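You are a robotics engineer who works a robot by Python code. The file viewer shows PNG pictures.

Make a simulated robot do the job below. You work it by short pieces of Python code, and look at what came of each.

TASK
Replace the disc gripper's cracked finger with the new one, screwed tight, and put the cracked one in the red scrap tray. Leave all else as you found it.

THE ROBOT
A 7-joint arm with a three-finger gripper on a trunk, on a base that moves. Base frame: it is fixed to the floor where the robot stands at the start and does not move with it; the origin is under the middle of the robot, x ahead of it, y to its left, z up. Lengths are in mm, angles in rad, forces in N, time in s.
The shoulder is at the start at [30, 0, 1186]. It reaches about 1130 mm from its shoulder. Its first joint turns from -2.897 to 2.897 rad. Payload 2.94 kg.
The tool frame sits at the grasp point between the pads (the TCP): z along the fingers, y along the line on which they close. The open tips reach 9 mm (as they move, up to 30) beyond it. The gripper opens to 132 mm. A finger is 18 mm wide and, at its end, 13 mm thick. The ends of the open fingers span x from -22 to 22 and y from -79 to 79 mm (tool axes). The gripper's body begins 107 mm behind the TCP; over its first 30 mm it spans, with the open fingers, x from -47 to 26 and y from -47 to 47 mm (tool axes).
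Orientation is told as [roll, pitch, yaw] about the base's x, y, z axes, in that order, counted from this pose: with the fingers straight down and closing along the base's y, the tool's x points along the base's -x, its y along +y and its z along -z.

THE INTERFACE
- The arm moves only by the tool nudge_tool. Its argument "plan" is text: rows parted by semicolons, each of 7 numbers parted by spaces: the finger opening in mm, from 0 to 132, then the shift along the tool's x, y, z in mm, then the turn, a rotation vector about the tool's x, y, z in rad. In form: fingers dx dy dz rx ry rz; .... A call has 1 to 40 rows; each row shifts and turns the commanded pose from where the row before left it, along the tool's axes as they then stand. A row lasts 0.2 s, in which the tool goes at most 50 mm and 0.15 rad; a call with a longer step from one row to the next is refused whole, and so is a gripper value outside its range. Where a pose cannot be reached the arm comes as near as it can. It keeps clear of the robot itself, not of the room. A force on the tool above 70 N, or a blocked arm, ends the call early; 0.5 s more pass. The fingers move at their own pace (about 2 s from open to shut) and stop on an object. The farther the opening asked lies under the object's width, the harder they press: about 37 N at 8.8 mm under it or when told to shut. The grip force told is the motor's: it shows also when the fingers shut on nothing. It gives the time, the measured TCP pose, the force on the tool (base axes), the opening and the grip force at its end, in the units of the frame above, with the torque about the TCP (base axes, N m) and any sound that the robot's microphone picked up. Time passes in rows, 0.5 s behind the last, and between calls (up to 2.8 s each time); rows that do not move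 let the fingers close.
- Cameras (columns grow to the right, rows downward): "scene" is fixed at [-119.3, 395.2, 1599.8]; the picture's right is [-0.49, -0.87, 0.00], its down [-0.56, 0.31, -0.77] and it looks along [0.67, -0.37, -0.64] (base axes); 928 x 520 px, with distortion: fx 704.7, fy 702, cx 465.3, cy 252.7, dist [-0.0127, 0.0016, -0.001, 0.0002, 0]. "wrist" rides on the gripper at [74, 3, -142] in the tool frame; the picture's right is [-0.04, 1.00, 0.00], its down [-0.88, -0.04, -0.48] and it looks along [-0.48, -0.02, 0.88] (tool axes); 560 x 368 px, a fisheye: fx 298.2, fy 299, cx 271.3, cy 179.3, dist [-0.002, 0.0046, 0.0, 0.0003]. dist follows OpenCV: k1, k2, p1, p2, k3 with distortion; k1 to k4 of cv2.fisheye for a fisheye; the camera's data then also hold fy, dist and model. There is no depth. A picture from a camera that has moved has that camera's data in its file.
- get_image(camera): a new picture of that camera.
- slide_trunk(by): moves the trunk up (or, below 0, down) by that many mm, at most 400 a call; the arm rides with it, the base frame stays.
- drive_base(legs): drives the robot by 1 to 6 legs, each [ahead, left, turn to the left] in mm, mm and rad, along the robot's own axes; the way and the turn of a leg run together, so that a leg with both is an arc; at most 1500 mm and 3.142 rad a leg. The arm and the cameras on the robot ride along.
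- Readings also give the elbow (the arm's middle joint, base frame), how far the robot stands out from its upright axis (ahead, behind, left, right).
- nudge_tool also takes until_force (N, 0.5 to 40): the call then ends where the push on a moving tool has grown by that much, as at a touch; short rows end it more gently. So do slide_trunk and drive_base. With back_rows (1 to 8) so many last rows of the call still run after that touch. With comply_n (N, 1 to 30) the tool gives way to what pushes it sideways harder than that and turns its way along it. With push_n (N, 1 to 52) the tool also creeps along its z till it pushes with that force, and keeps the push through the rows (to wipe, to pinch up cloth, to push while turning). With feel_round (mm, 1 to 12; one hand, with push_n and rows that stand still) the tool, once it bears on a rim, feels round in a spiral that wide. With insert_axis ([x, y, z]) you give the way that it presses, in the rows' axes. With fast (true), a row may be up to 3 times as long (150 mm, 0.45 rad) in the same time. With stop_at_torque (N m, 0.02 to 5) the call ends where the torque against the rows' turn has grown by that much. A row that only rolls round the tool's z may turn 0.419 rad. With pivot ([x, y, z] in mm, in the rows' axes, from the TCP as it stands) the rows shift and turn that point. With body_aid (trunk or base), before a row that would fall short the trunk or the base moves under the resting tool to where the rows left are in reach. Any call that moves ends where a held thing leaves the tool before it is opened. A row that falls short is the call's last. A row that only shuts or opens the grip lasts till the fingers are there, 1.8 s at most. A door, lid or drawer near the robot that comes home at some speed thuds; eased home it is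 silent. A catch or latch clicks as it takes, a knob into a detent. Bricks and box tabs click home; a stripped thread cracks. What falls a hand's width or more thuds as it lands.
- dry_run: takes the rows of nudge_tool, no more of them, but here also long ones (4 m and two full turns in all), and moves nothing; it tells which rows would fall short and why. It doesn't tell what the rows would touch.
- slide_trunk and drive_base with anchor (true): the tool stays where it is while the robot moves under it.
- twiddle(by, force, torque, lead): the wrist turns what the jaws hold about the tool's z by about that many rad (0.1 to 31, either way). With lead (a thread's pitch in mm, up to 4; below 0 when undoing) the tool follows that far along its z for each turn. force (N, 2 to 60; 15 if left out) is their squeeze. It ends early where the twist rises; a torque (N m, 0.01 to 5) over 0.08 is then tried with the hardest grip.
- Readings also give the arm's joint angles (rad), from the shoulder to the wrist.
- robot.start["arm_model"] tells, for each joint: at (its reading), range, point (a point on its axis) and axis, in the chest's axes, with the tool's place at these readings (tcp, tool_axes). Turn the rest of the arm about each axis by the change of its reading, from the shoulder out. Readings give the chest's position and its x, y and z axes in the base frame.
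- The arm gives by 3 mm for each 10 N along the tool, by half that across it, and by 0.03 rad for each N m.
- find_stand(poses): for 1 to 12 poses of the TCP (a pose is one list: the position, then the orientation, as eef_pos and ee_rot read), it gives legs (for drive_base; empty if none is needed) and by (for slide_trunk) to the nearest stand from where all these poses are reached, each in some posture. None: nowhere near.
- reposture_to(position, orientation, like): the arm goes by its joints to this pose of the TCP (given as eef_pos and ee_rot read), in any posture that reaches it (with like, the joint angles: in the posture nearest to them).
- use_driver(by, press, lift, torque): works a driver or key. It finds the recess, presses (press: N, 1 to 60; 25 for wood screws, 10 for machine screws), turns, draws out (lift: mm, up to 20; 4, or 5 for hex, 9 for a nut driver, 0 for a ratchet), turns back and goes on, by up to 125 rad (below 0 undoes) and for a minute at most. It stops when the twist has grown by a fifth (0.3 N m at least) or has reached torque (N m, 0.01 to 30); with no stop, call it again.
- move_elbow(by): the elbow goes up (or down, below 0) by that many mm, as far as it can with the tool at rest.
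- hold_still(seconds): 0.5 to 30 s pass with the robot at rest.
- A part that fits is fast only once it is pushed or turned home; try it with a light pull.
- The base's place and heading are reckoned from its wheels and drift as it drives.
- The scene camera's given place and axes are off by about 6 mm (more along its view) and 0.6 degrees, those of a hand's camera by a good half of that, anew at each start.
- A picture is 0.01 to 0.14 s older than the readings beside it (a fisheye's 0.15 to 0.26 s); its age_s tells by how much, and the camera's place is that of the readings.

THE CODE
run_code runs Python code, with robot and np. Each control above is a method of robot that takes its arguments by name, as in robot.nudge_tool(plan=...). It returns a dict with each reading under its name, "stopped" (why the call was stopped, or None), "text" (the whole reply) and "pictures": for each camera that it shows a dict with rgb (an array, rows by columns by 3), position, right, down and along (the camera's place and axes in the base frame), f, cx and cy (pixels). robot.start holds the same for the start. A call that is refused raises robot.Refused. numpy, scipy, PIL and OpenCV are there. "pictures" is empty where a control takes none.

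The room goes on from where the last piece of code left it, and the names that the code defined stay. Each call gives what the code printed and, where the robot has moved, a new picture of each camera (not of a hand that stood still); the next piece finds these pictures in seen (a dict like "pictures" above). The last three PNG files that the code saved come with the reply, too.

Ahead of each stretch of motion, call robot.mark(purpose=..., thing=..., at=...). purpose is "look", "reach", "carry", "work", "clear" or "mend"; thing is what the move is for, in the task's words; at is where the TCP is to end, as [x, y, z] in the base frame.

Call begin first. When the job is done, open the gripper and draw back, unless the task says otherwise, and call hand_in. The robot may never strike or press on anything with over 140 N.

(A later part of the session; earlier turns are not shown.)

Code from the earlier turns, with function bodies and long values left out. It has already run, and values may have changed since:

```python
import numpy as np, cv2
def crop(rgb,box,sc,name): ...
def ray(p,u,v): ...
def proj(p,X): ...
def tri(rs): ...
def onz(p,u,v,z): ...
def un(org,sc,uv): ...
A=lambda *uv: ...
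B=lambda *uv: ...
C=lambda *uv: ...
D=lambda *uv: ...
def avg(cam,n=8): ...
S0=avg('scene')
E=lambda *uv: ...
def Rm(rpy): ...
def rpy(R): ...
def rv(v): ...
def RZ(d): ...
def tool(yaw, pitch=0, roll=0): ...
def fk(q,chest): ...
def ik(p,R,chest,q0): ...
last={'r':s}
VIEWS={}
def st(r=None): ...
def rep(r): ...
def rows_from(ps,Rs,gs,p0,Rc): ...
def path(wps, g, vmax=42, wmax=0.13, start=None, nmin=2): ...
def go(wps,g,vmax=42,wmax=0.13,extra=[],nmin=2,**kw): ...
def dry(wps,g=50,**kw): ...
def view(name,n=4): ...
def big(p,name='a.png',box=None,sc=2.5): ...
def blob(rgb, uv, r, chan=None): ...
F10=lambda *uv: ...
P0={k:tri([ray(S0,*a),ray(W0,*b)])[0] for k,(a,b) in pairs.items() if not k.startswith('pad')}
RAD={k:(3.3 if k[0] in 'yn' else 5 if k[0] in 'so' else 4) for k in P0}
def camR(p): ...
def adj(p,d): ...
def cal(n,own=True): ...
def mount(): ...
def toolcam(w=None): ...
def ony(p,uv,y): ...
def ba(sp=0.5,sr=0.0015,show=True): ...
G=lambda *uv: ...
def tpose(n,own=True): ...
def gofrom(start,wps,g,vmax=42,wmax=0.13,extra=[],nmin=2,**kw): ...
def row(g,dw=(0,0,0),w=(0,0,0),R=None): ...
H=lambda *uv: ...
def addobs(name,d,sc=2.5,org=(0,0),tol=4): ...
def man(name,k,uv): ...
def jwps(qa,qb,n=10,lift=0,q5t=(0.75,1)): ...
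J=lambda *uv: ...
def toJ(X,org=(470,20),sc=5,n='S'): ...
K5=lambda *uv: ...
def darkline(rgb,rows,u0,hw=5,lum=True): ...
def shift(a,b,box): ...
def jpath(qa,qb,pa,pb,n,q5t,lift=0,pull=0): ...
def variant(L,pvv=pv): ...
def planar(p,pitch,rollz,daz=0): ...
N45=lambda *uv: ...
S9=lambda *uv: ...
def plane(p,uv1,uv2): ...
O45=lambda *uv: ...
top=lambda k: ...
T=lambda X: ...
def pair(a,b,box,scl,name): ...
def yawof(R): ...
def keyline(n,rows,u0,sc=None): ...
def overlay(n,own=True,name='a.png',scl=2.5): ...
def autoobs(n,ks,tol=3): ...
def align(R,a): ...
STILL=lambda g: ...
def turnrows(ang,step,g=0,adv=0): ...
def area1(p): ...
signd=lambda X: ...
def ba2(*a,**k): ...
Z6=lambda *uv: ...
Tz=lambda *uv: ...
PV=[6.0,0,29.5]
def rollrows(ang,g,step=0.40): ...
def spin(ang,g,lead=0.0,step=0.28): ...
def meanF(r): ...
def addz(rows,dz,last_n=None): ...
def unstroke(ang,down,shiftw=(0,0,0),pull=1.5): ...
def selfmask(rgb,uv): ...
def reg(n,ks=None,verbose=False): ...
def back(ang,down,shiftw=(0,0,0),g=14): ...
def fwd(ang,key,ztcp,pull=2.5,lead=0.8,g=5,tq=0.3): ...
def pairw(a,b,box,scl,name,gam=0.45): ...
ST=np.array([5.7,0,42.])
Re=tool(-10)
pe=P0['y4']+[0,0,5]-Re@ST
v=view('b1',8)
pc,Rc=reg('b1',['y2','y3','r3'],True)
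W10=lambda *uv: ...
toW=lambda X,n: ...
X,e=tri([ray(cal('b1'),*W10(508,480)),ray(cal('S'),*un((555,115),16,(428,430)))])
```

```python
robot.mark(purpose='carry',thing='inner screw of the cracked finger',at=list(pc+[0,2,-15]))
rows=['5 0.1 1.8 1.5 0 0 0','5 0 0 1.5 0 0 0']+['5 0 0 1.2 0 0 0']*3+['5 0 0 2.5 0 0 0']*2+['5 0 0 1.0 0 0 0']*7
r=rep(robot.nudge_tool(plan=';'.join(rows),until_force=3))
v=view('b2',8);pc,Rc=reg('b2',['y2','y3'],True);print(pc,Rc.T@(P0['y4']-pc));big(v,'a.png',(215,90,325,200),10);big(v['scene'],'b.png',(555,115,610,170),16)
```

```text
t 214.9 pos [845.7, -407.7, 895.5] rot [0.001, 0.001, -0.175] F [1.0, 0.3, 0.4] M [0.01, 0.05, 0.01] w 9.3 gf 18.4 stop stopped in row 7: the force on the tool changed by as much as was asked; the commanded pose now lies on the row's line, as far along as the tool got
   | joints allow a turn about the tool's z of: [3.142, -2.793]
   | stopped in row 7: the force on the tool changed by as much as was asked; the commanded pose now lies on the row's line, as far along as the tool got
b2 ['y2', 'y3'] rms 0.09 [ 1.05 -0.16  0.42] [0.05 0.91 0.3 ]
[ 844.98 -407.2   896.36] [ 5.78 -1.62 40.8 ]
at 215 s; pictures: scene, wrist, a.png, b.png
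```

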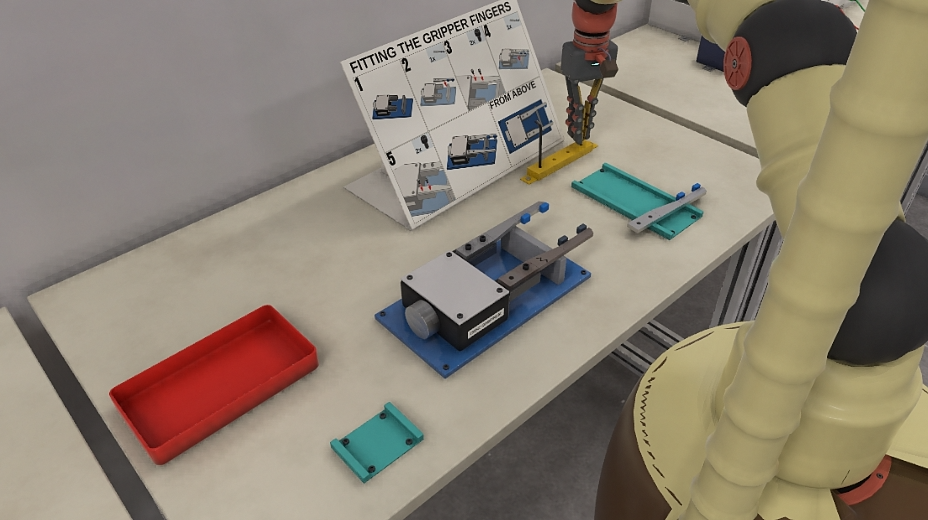

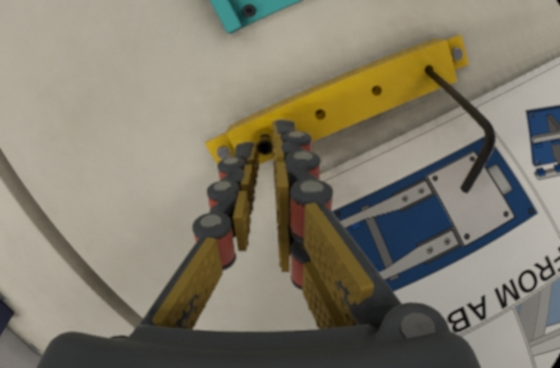

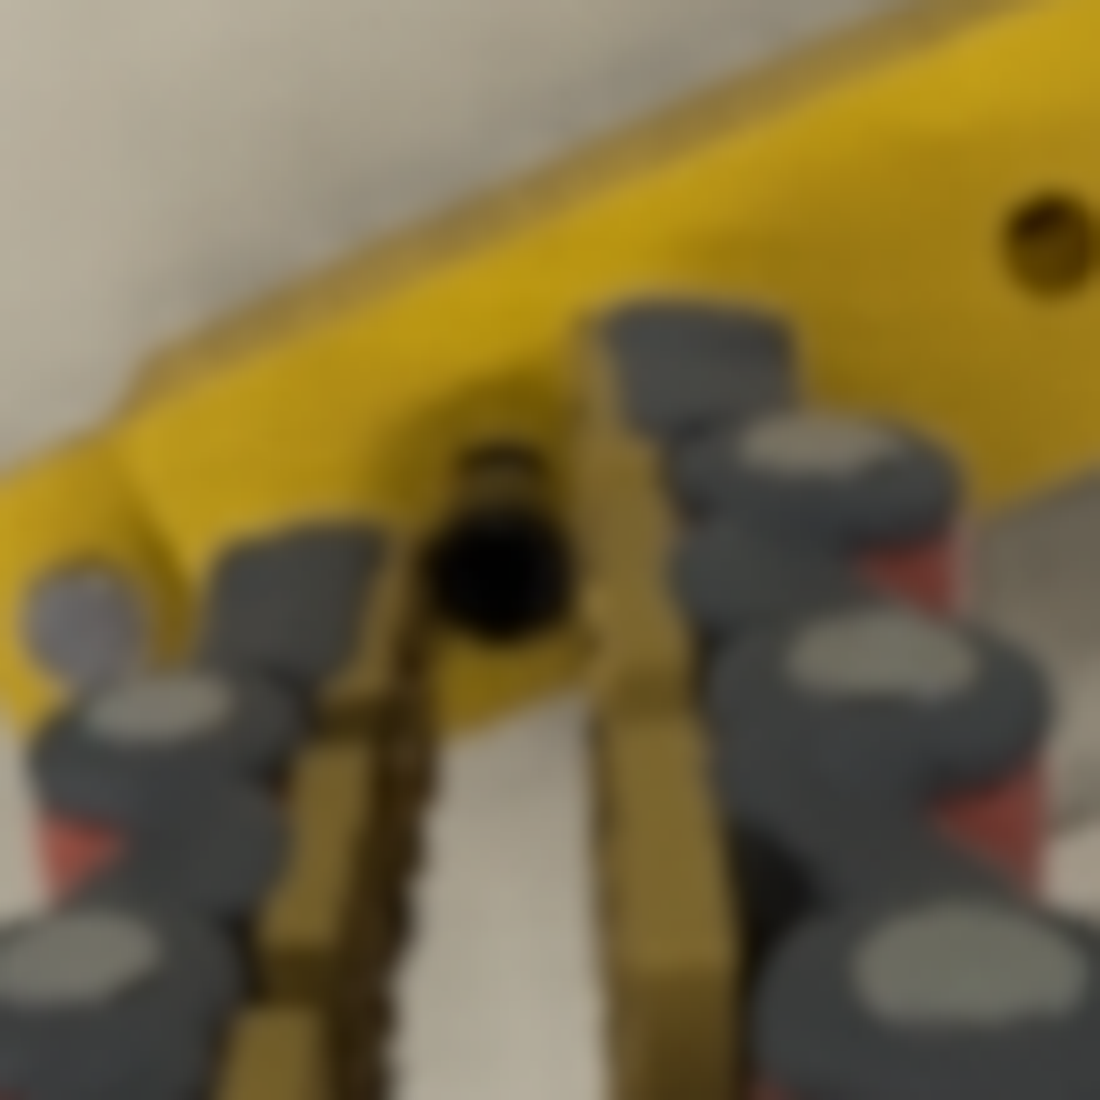

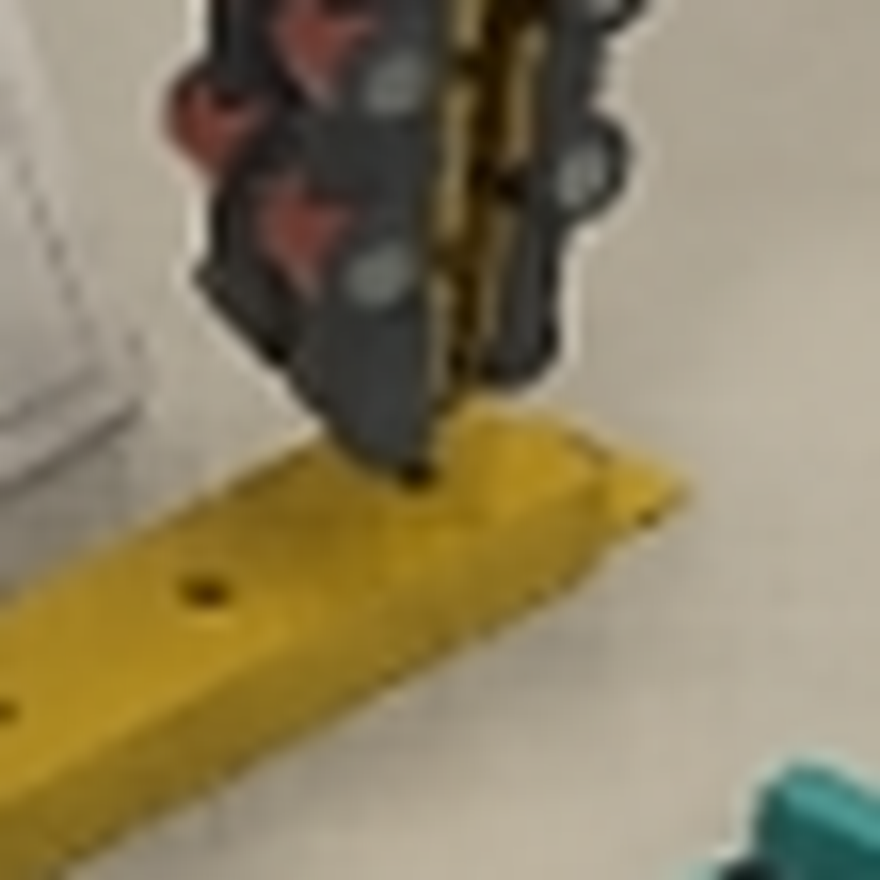

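```python
r=rep(robot.nudge_tool(plan=';'.join(['5 -0.3 -0.7 -0.6 0 0 0','5 -0.2 -0.7 0 0 0 0']+STILL(5)*3)))
v=view('b3',8);pc,Rc=reg('b3',['y2','y3'],True);print(pc,Rc.T@(P0['y4']-pc));big(v,'a.png',(215,90,325,200),10)
```

```text
t 216.1 pos [846.1, -410.7, 895.9] rot [0.001, -0.001, -0.175] F [-0.4, -0.1, 0.3] M [0.0, 0.01, 0.0] w 9.3 gf 18.6 stop None
   | mean force: [-0.14, -0.1, 0.13]
   | joints allow a turn about the tool's z of: [3.142, -2.793]
b3 ['y2', 'y3'] rms 0.08 [0.85 0.65 0.3 ] [-1.25  1.1  -0.31]
[ 845.06 -407.86  896.51] [ 6.06 -0.99 40.94]
at 216 s; pictures: scene, wrist, a.png
```

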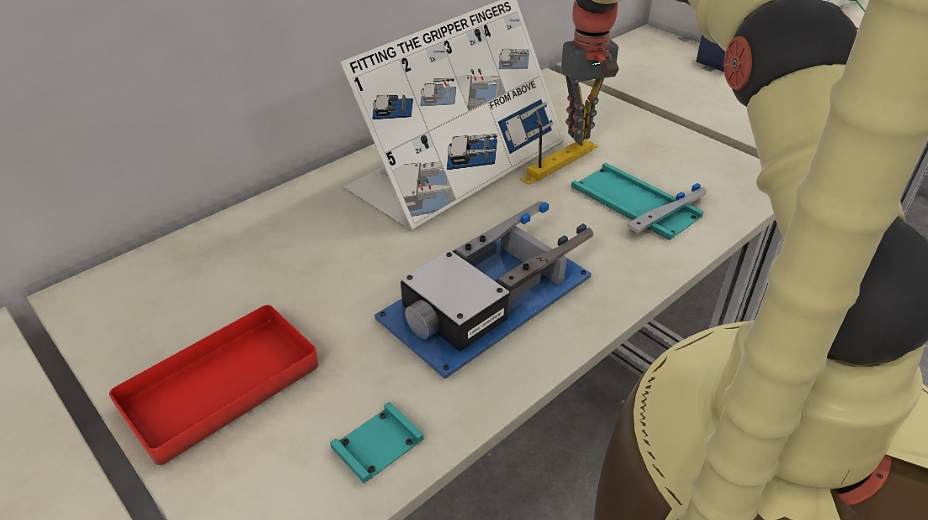

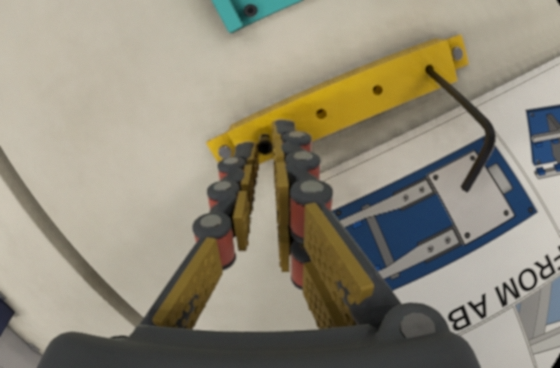

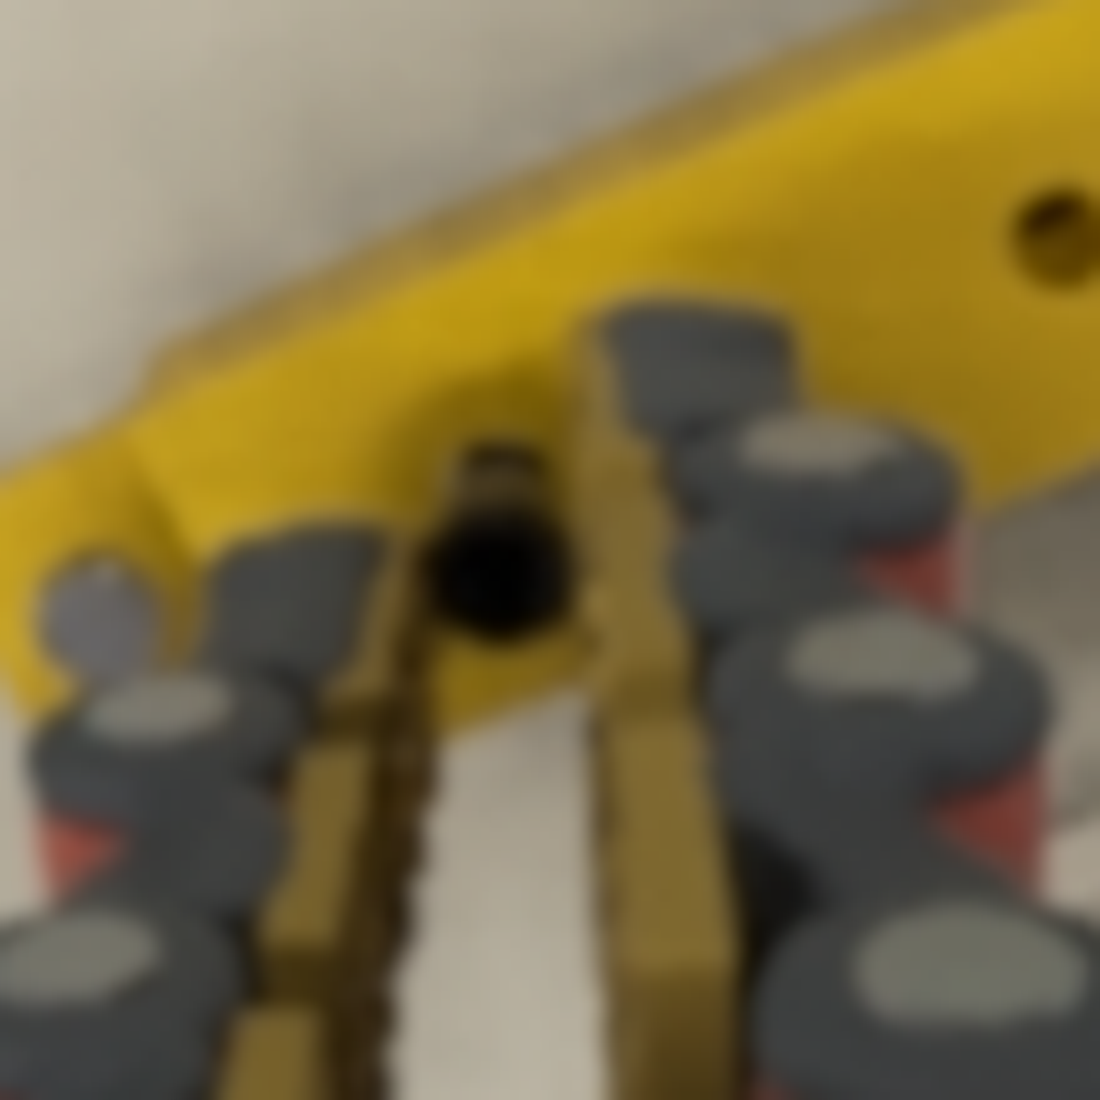

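```python
rows=['5 -0.2 -0.7 0 0 0 0','5 0 0 0.3 0 0 0']+['5 0 0 0.8 0 0 0']*3+['5 0 0 2.0 0 0 0']*3+['5 0 0 1.0 0 0 0']*5
r=rep(robot.nudge_tool(plan=';'.join(rows),until_force=3))
v=view('b4',8);pc,Rc=reg('b4',['y2','y3'],True);print(pc,Rc.T@(P0['y4']-pc));big(v,'a.png',(215,90,325,200),10)
```

```text
t 219.6 pos [847.3, -409.3, 882.7] rot [0.001, -0.001, -0.175] F [0.5, 0.9, 0.4] M [0.0, -0.04, 0.0] w 9.3 gf 18.0 stop stopped in row 13: the force on the tool changed by as much as was asked; the commanded pose now lies on the row's line, as far along as the tool got
   | joints allow a turn about the tool's z of: [3.142, -2.793]
   | stopped in row 13: the force on the tool changed by as much as was asked; the commanded pose now lies on the row's line, as far along as the tool got
b4 ['y2', 'y3'] rms 0.10 [ 1.88 -0.83  0.33] [0.84 1.11 0.17]
[ 845.07 -408.21  884.2 ] [ 6.14 -0.55 28.64]
at 220 s; pictures: scene, wrist, a.png
```

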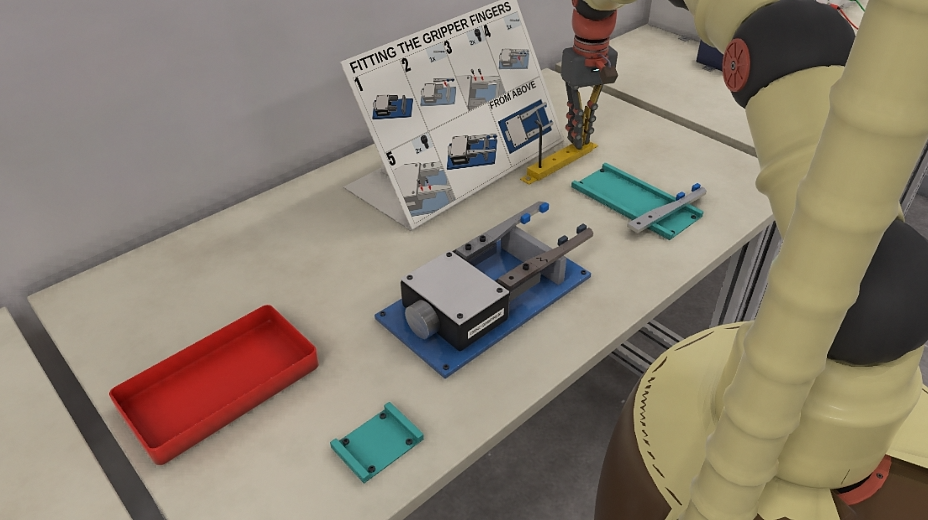

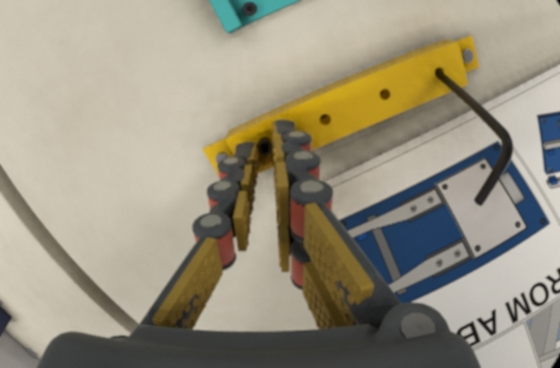

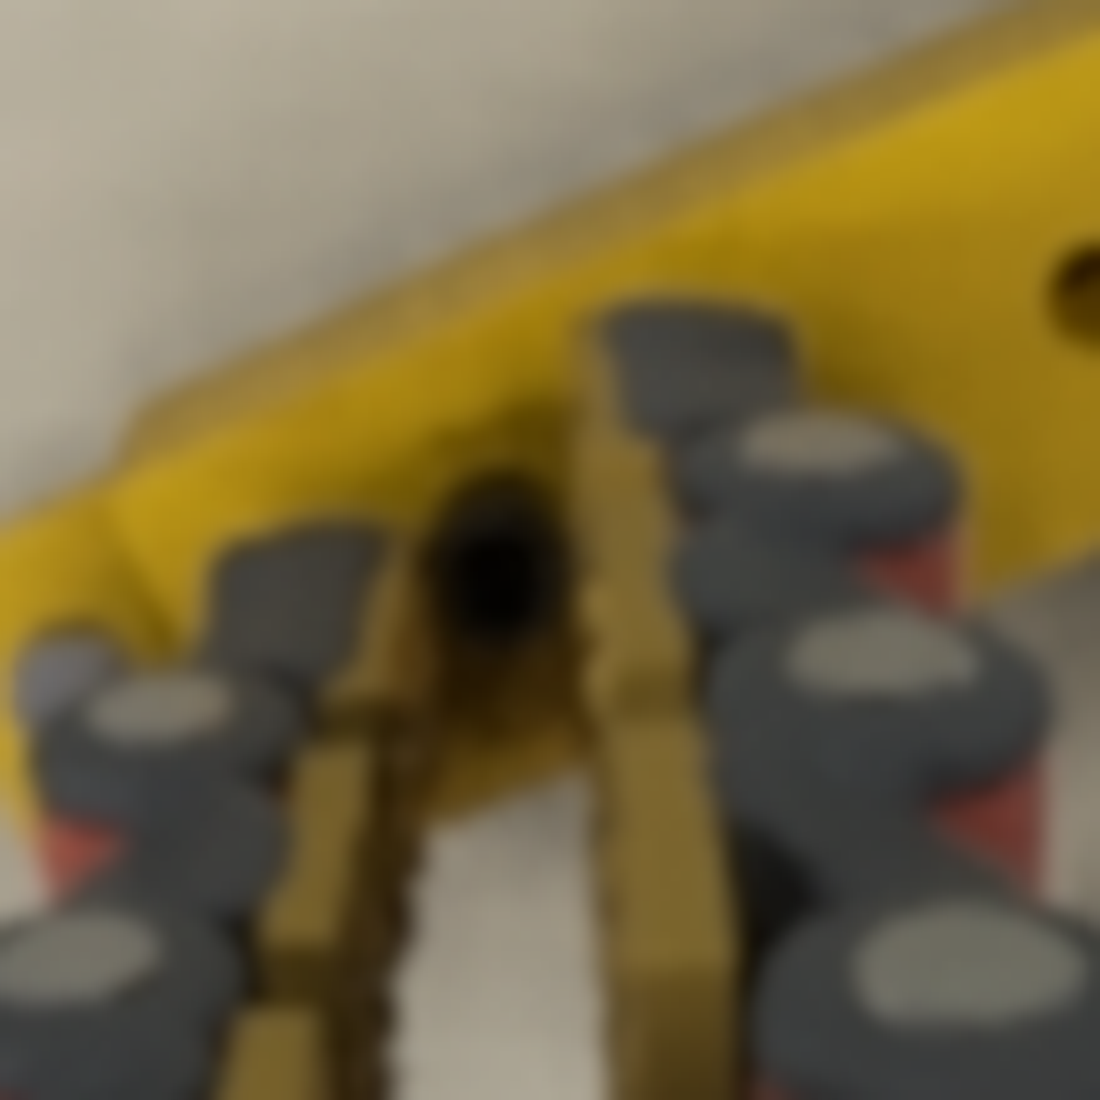

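```python
PARK={'y4':(pc,Rc)}
Re=tool(-157);pe=np.r_[P0['s2'][:2],938.0]-Re@[6.2,0,0]
robot.mark(purpose='reach',thing='outer screw of the cracked finger',at=list(pe))
plan=[row(16)]+path([(pc+[0,0,25],Rc),(np.array([800,-392,975.]),tool(-28)),(np.array([680,-270,1000.]),tool(-75)),(np.array([555,-100,985.]),tool(-135)),(pe+[0,0,9],Re)],16,wmax=0.134,start=(pc,Rc))+STILL(16)*3
r=rep(robot.nudge_tool(plan=';'.join(plan)))
v=view('c1v',8);pc,Rc=reg('c1v',None,True);print(pc,rpy(Rc),Rc.T@(P0['s2']-pc),toW(P0['s2']+[0,0,0.6],'c1v'));big(v,'a.png',(215,90,325,200),10)
```

```text
t 226.3 pos [524.3, -72.9, 946.8] rot [0.0, -0.007, -2.744] F [-0.6, 0.2, -0.4] M [0.0, -0.01, 0.0] w 16.1 gf 0.0 stop None
   | mean force: [0.05, 0.03, -0.02]
   | joints allow a turn about the tool's z of: [0.175, -5.76]
c1v ['c1', 'c2', 'r2', 'k2'] rms 0.25 [-2.45  0.32 -0.77] [ 2.45  1.57 -1.23]
[520.81 -71.17 946.75] [ 0.   -0.   -2.74] [ 6.78  2.22 37.14] [[544.25 498.51]]
at 226 s; pictures: scene, wrist, a.png
```

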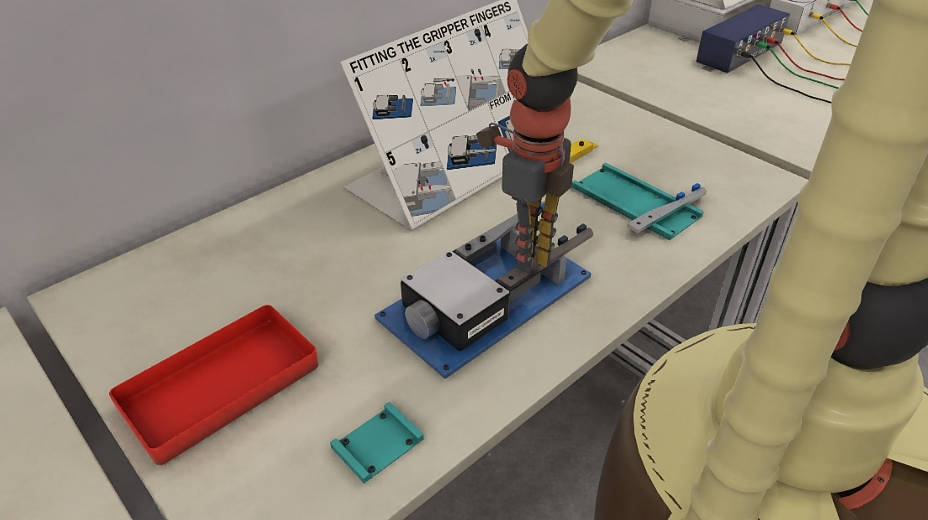

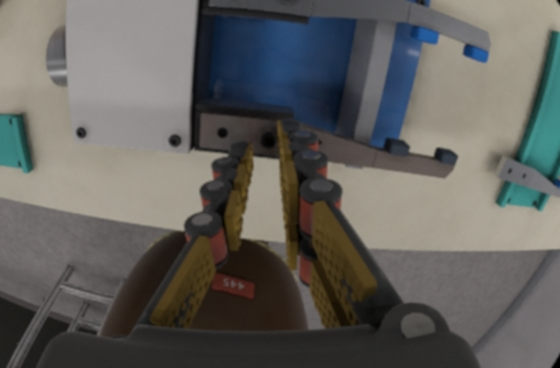

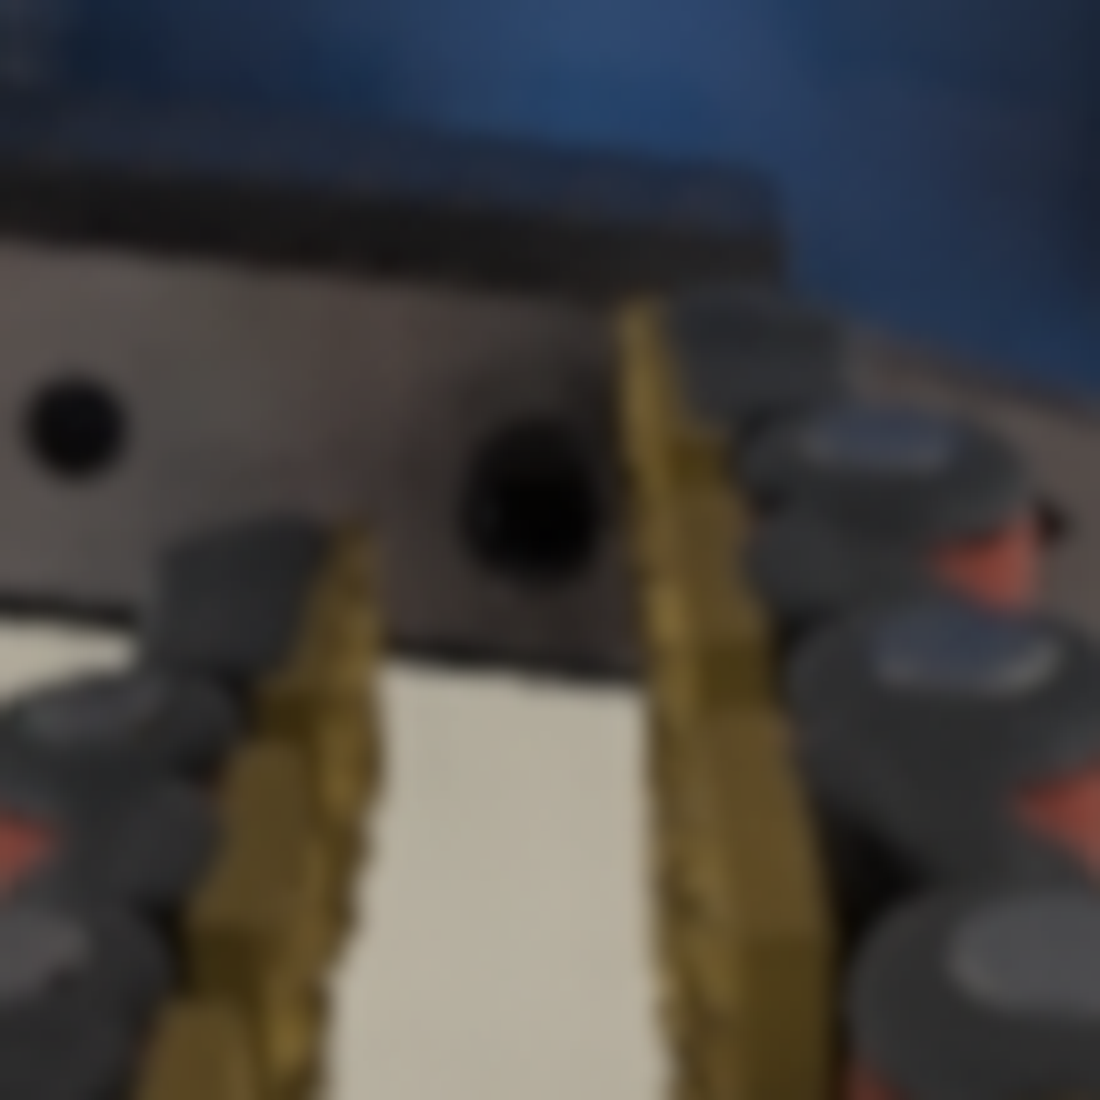

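```python
P0['h1']=np.r_[P0['s1'][:2],907.0];RAD['h1']=3.0
def fwd(ang,key,ztcp,pull=0,lead=0.8,g=5,tq=0.3,ks=None,lim=2.5,go_=14):
    v=view('tmp',3);pc,Rc=reg('tmp',ks);X=np.r_[P0[key][:2],ztcp-29.5];d=Rc.T@(X-pc)-np.array([6.2,0,29.5])
    if np.abs(d).max()>lim: print('big correction',d);return None
    n=2 if np.abs(d).max()>3 else 1
    rows=(['%.1f %.3f %.3f %.3f 0 0 0'%(go_,*(d/n))]*n+STILL(go_)*(n-1) if np.abs(d).max()>0.3 else [])+STILL(g)*2+addz(spin(ang,g,lead),-pull,5)+STILL(g)*(4 if pull else 1)
    r=robot.nudge_tool(plan=';'.join(rows),pivot=PV,fast=True,stop_at_torque=tq);last['r']=r
    F=meanF(r);print(r['time_s'],'corr',d,r['eef_pos'],round(yawof(st()[1]),1),'F',F,'Mz',r['moment'][2],'w',r['grip_width'],r['stopped'],[l for l in r['text'].split('\n') if 'sound' in l or 'hear' in l])
    return None if r['stopped'] else F
KS=['c1','c2','h1','o1','o2','c4','c3']
pc,Rc=reg('c1v',KS,True);print(Rc.T@(P0['s2']-pc),toW(P0['s2']+[0,0,0.6],'c1v'))
robot.mark(purpose='work',thing='outer screw of the cracked finger',at=list(pe))
ang=np.radians(331)
F=fwd(-ang,'s2',938.2,ks=KS,lim=11,go_=16)
v=view('c2v',8);pc,Rc=reg('c2v',KS,True);print(pc,Rc.T@(P0['s2']-pc));pairw(VIEWS['a2'],v,(245,115,290,170),15,'a.png')
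```

```text
c1v ['c1', 'c2'] rms 0.07 [-1.2   0.04 -1.26] [ 0.23 -3.43 -1.63]
[ 6.7   1.92 37.59] [[539.73 497.27]]
232.7 corr [0.5  1.93 8.99] [524.9, -71.3, 939.1] 173.8 F [-0.4  9.2  1.3] Mz 0.06 w 8.1 None []
no features
[523.47 -70.82 939.43] [ 4.6  -0.24 29.79]
at 233 s; pictures: scene, wrist, a.png
```

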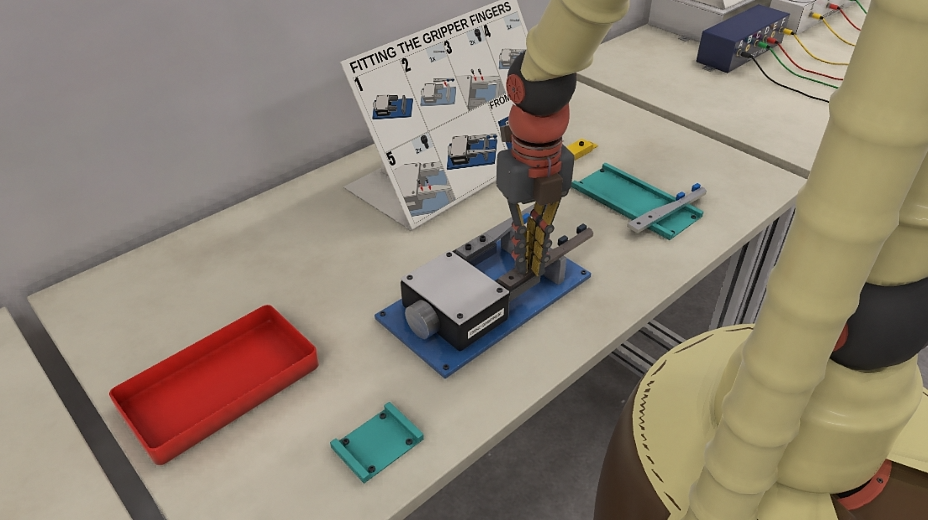

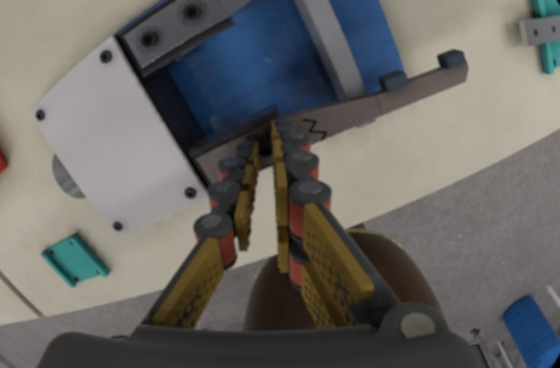

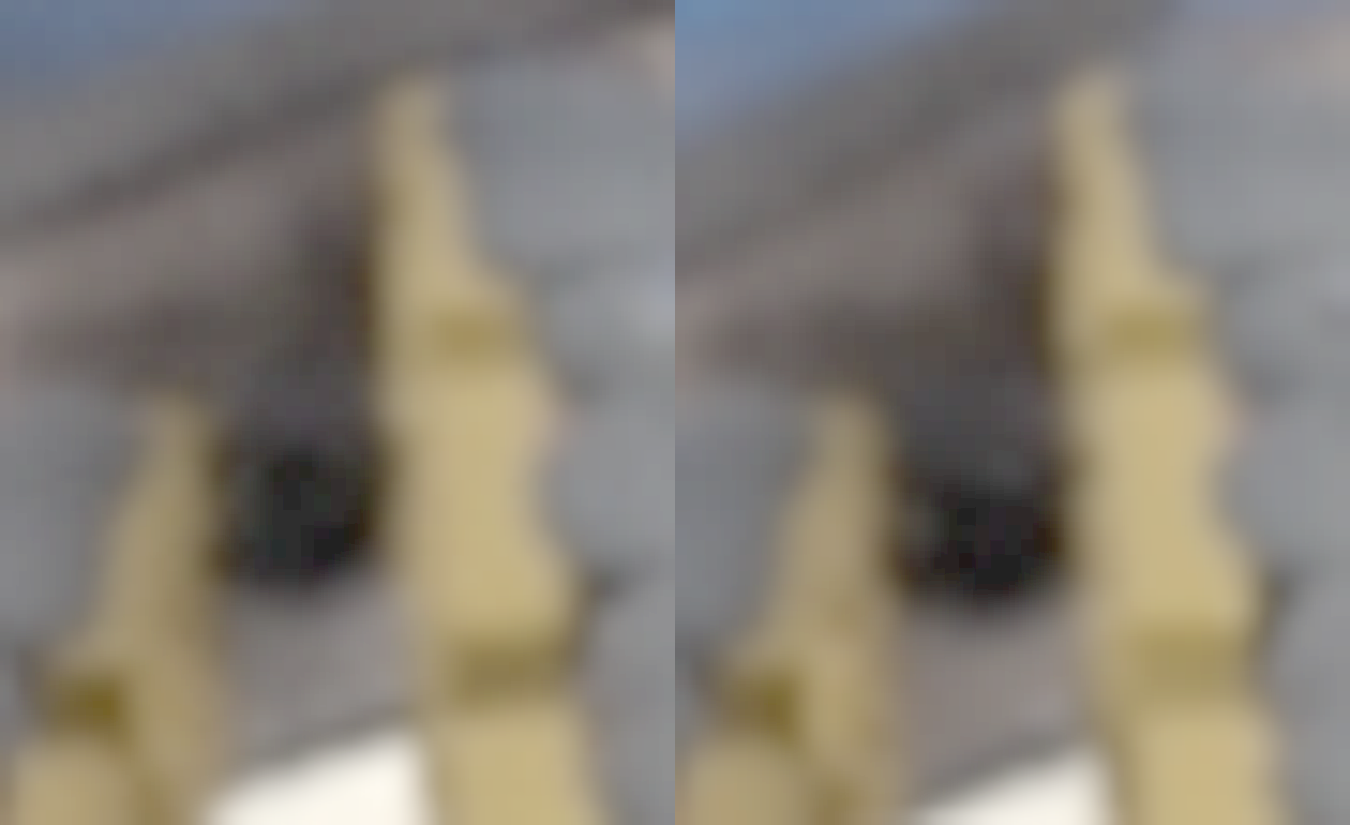

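```python
back(ang,0.3,(0,1.4,0))
F=fwd(-ang,'s2',938.4,ks=KS)
if F is not None:
    back(ang,0.0,np.r_[F[:2],0]*0.12)
    F=fwd(-ang,'s2',939.0,ks=KS)
```

```text
243.1 corr [-0.   -1.23 -0.21] [521.5, -69.0, 939.3] 174.4 F [-3.2 -1.   5.6] Mz 0.0 w 8.3 None []
255.7 corr [ 0.02 -0.17 -0.47] [522.5, -70.7, 939.7] 174.3 F [-0.6  0.6  2.4] Mz 0.01 w 9.8 None []
at 256 s; pictures: scene, wrist
```

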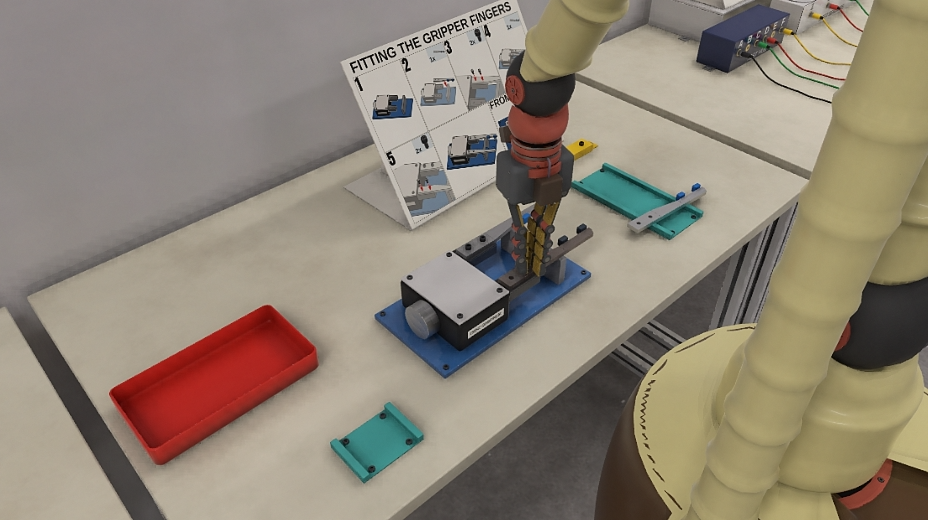

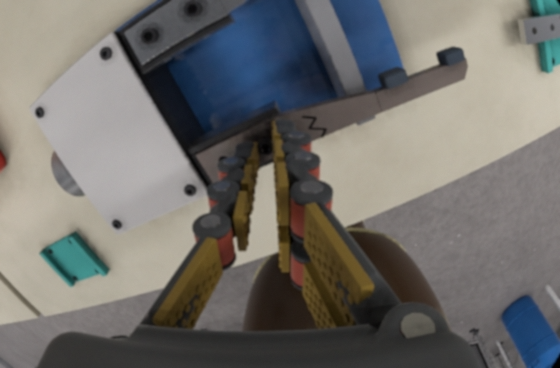

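```python
pc,Rc=st()
robot.mark(purpose='carry',thing='outer screw of the cracked finger',at=list(pc+[0,0,22]))
r=rep(robot.nudge_tool(plan=';'.join(['5 0 0 -1.5 0 0 0','5 0 0 -2 0 0 0','5 0 0 -3 0 0 0','5 0 0 -4.5 0 0 0','5 0 0 -5 0 0 0','5 0 0 -4 0 0 0','5 0 0 -2 0 0 0']+STILL(5)),until_force=7))
v=view('c3v',8);pc,Rc=reg('c3v',KS,True);print(pc,Rc.T@(P0['s2']-pc))
pairw(VIEWS['a7'],v,(245,115,290,170),15,'a.png');pair(S0,v['scene'],(490,222,600,300),6,'b.png')
```

```text
t 256.8 pos [522.2, -70.3, 942.1] rot [0.0, -0.006, 3.037] F [-2.4, 0.0, 1.3] M [-0.01, 0.02, 0.02] w 9.8 gf 17.6 stop stopped in row 3: the force on the tool changed by as much as was asked; the commanded pose now lies on the row's line, as far along as the tool got
   | joints allow a turn about the tool's z of: [5.934, 0.0]
   | stopped in row 3: the force on the tool changed by as much as was asked; the commanded pose now lies on the row's line, as far along as the tool got
c3v ['c1', 'c2', 'o1', 'c4', 'c3'] rms 0.05 [-0.45 -0.16 -1.16] [ 2.46 -0.53 -2.45]
[521.79 -70.14 941.93] [ 6.22  0.03 32.3 ]
at 257 s; pictures: scene, wrist, a.png, b.png
```

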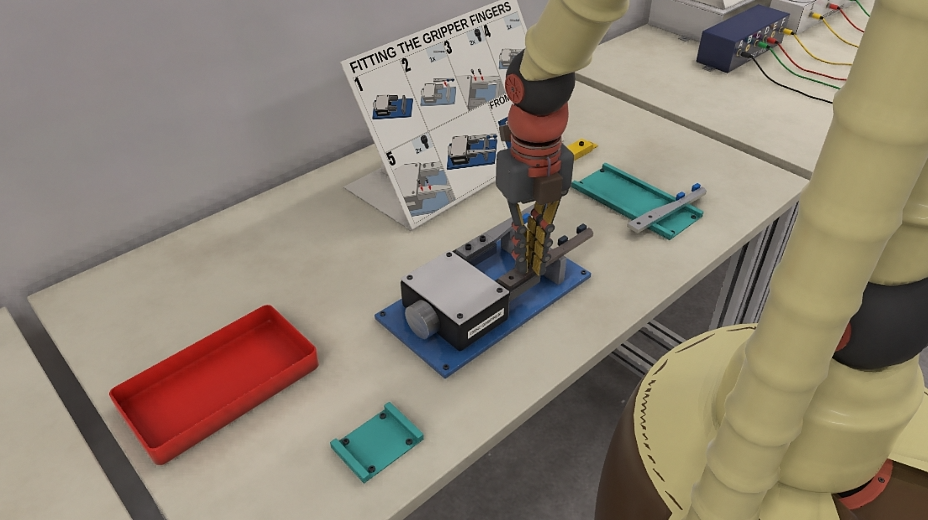

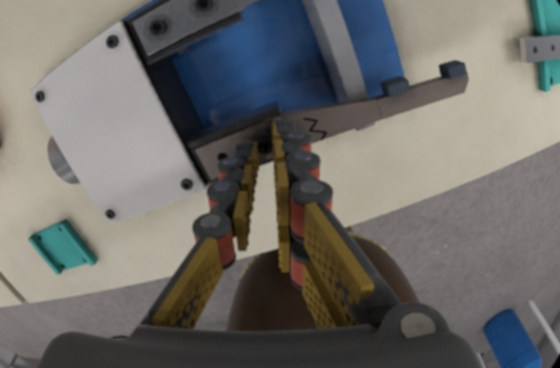

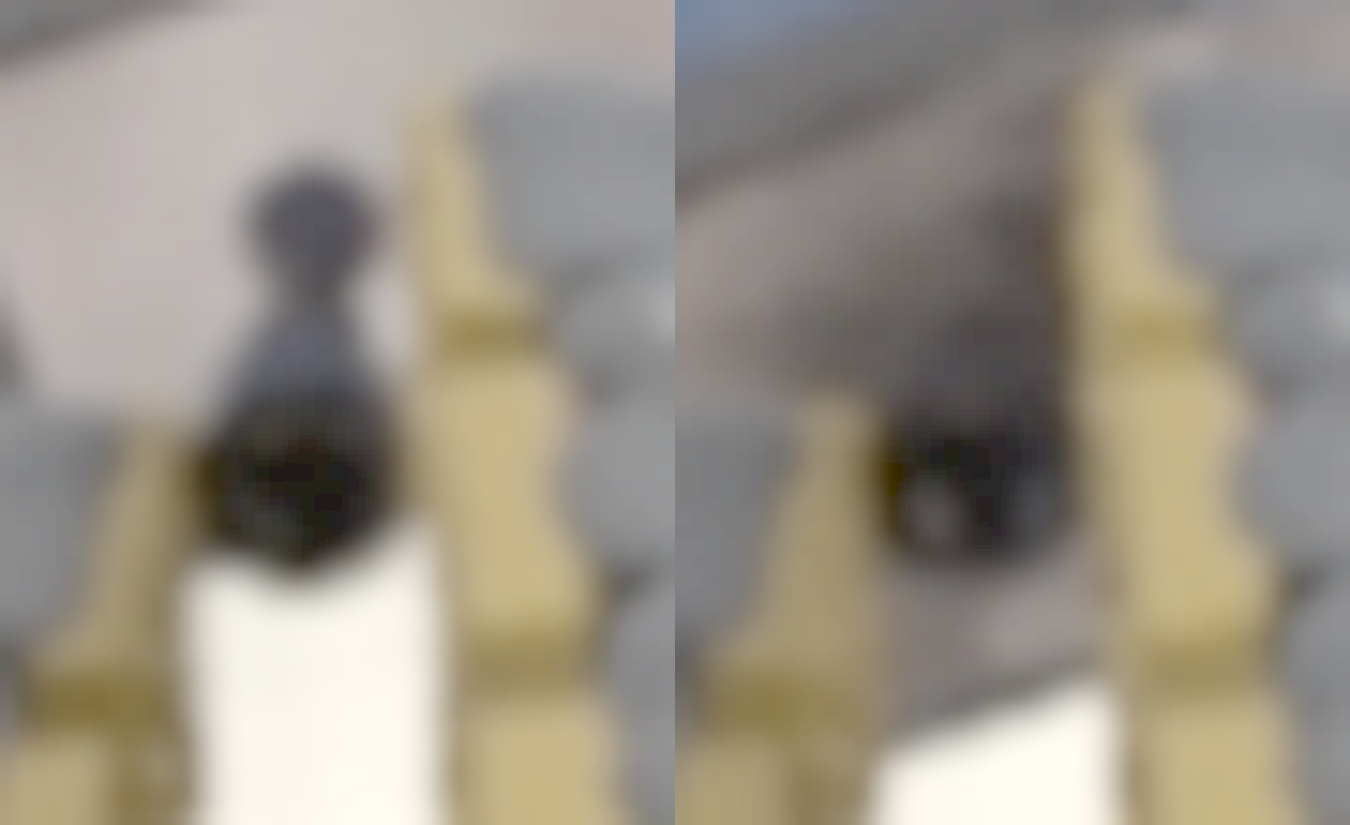

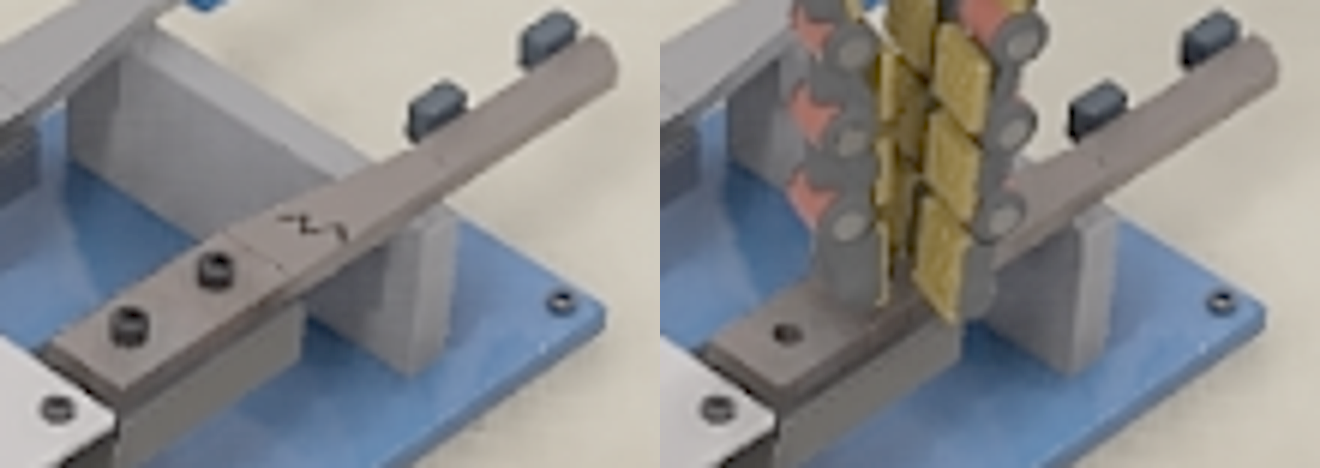

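```python
robot.mark(purpose='work',thing='outer screw of the cracked finger',at=list(pc))
ang=5.0
back(ang,2.0)
F=fwd(-ang,'s2',940.0,pull=4.5,ks=KS)
v=view('c4v',8);pc,Rc=reg('c4v',KS,True);print(pc,Rc.T@(P0['s2']-pc))
pairw(VIEWS['a7'],v,(245,115,290,170),15,'a.png')
```

```text
267.3 corr [-0.58 -0.11 -2.32] [524.2, -70.5, 945.4] 173.9 F [-0.25 -0.18 -0.1 ] Mz -0.05 w 8.4 None []
c4v ['c1', 'c2', 'o1', 'c4', 'c3'] rms 0.07 [-0.12  1.32 -0.04] [ 0.58  0.21 -2.81]
[521.65 -70.99 945.01] [ 6.32 -0.86 35.38]
at 267 s; pictures: scene, wrist, a.png
```

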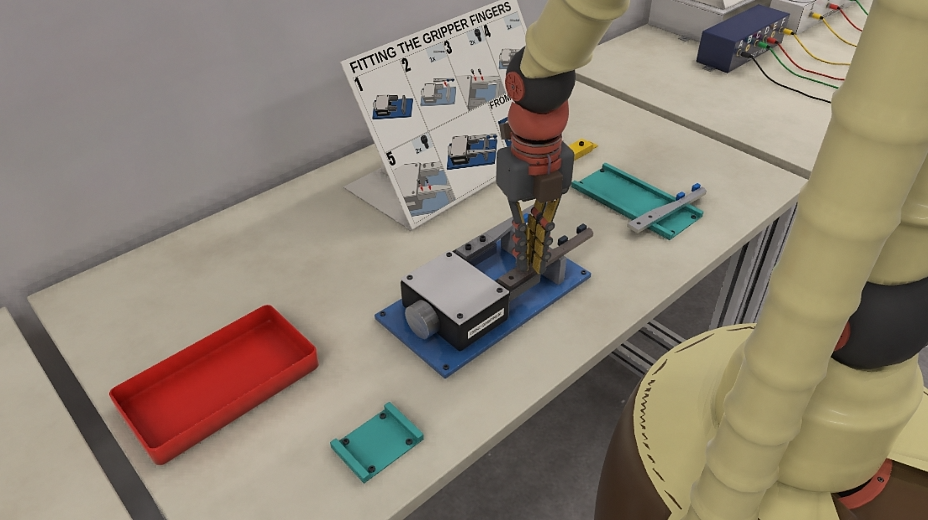

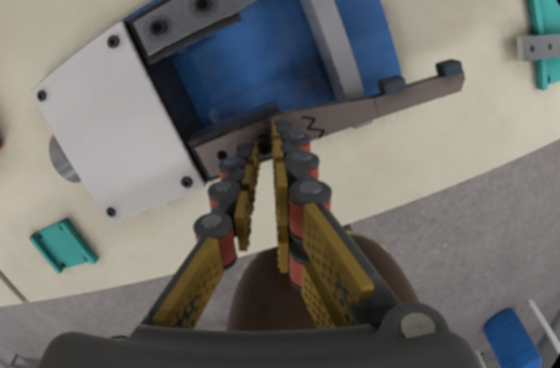

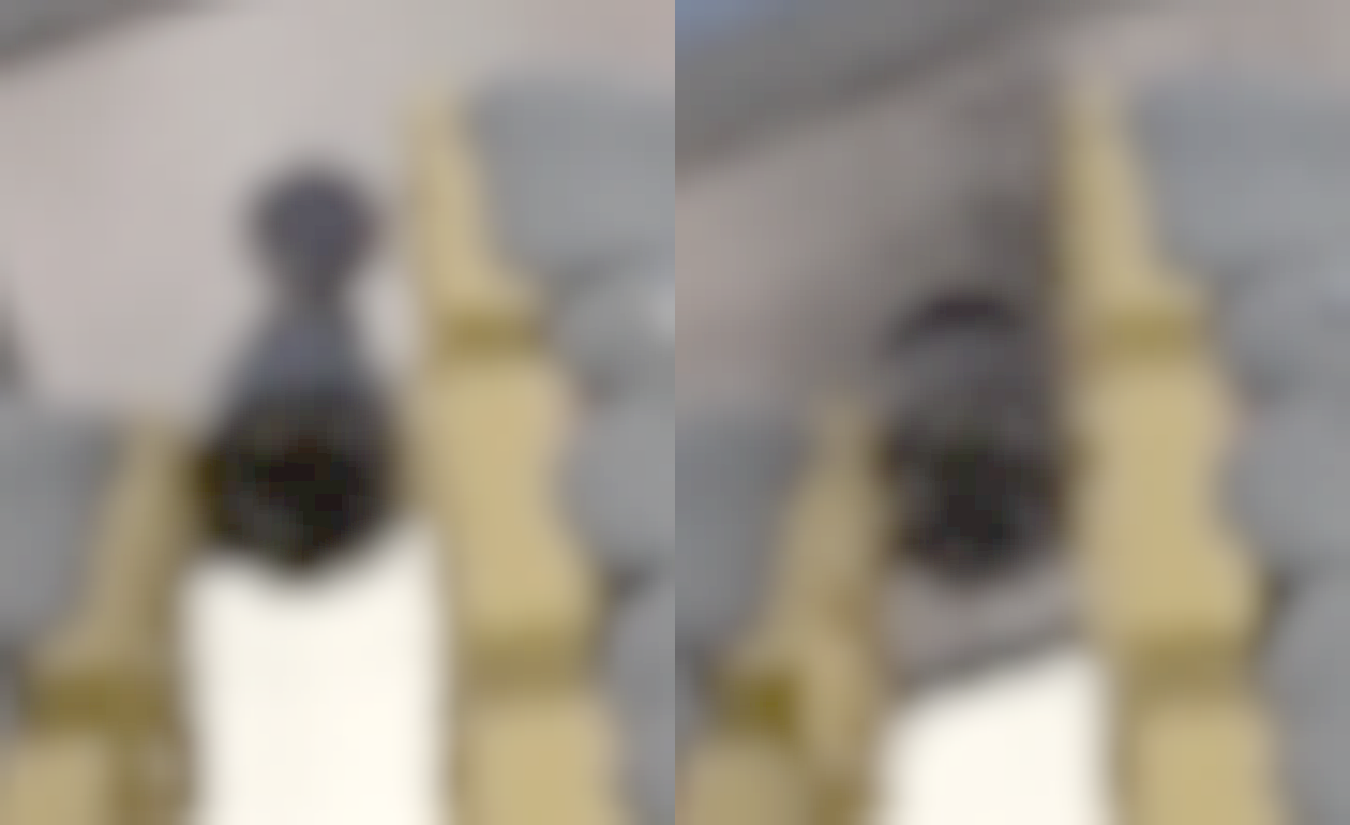

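```python
ST=np.array([6.2,-0.3,41.])
Re=tool(-10);pe=P0['y3']+[0,0,4]-Re@ST
robot.mark(purpose='carry',thing='outer screw of the cracked finger',at=list(pe))
plan=['5 0 0.3 -3 0 0 0','5 0 0.2 -6 0 0 0']+path([(pc+[0,0,26],Rc),(np.array([570,-125,1000.]),tool(138)),(np.array([680,-275,1005.]),tool(75)),(np.array([790,-372,975.]),tool(10)),(pe+[0,0,22],Re)],5,wmax=0.134,start=(pc+[0,0,9],Rc))
plan+=['5 0 0 %.1f 0 0 0'%z for z in(7,6,5,3,1)]+STILL(5)*3;print(len(plan))
r=rep(robot.nudge_tool(plan=';'.join(plan)))
v=view('d1',8);pc,Rc=reg('d1',['y2','r3','r4'],True);print(pc,Rc.T@(P0['y3']-pc),toW(P0['y3'],'d1'));big(v,'a.png',(215,90,325,200),10);big(v['scene'],'b.png',(545,120,600,175),16)
```

```text
37
t 275.6 pos [837.3, -370.0, 900.1] rot [-0.001, -0.004, -0.176] F [-0.1, 0.3, -0.1] M [0.01, -0.01, 0.02] w 8.4 gf 15.0 stop None
   | mean force: [-0.05, -0.07, 0.03]
   | joints allow a turn about the tool's z of: [3.142, -2.793]
d1 ['y2', 'r3'] rms 0.10 [-0.4  -0.13 -1.02] [ 0.65 -0.04 -5.06]
[ 836.41 -369.72  900.65] [ 6.67 -0.05 45.2 ] [[511.37 454.62]]
at 276 s; pictures: scene, wrist, a.png, b.png
```

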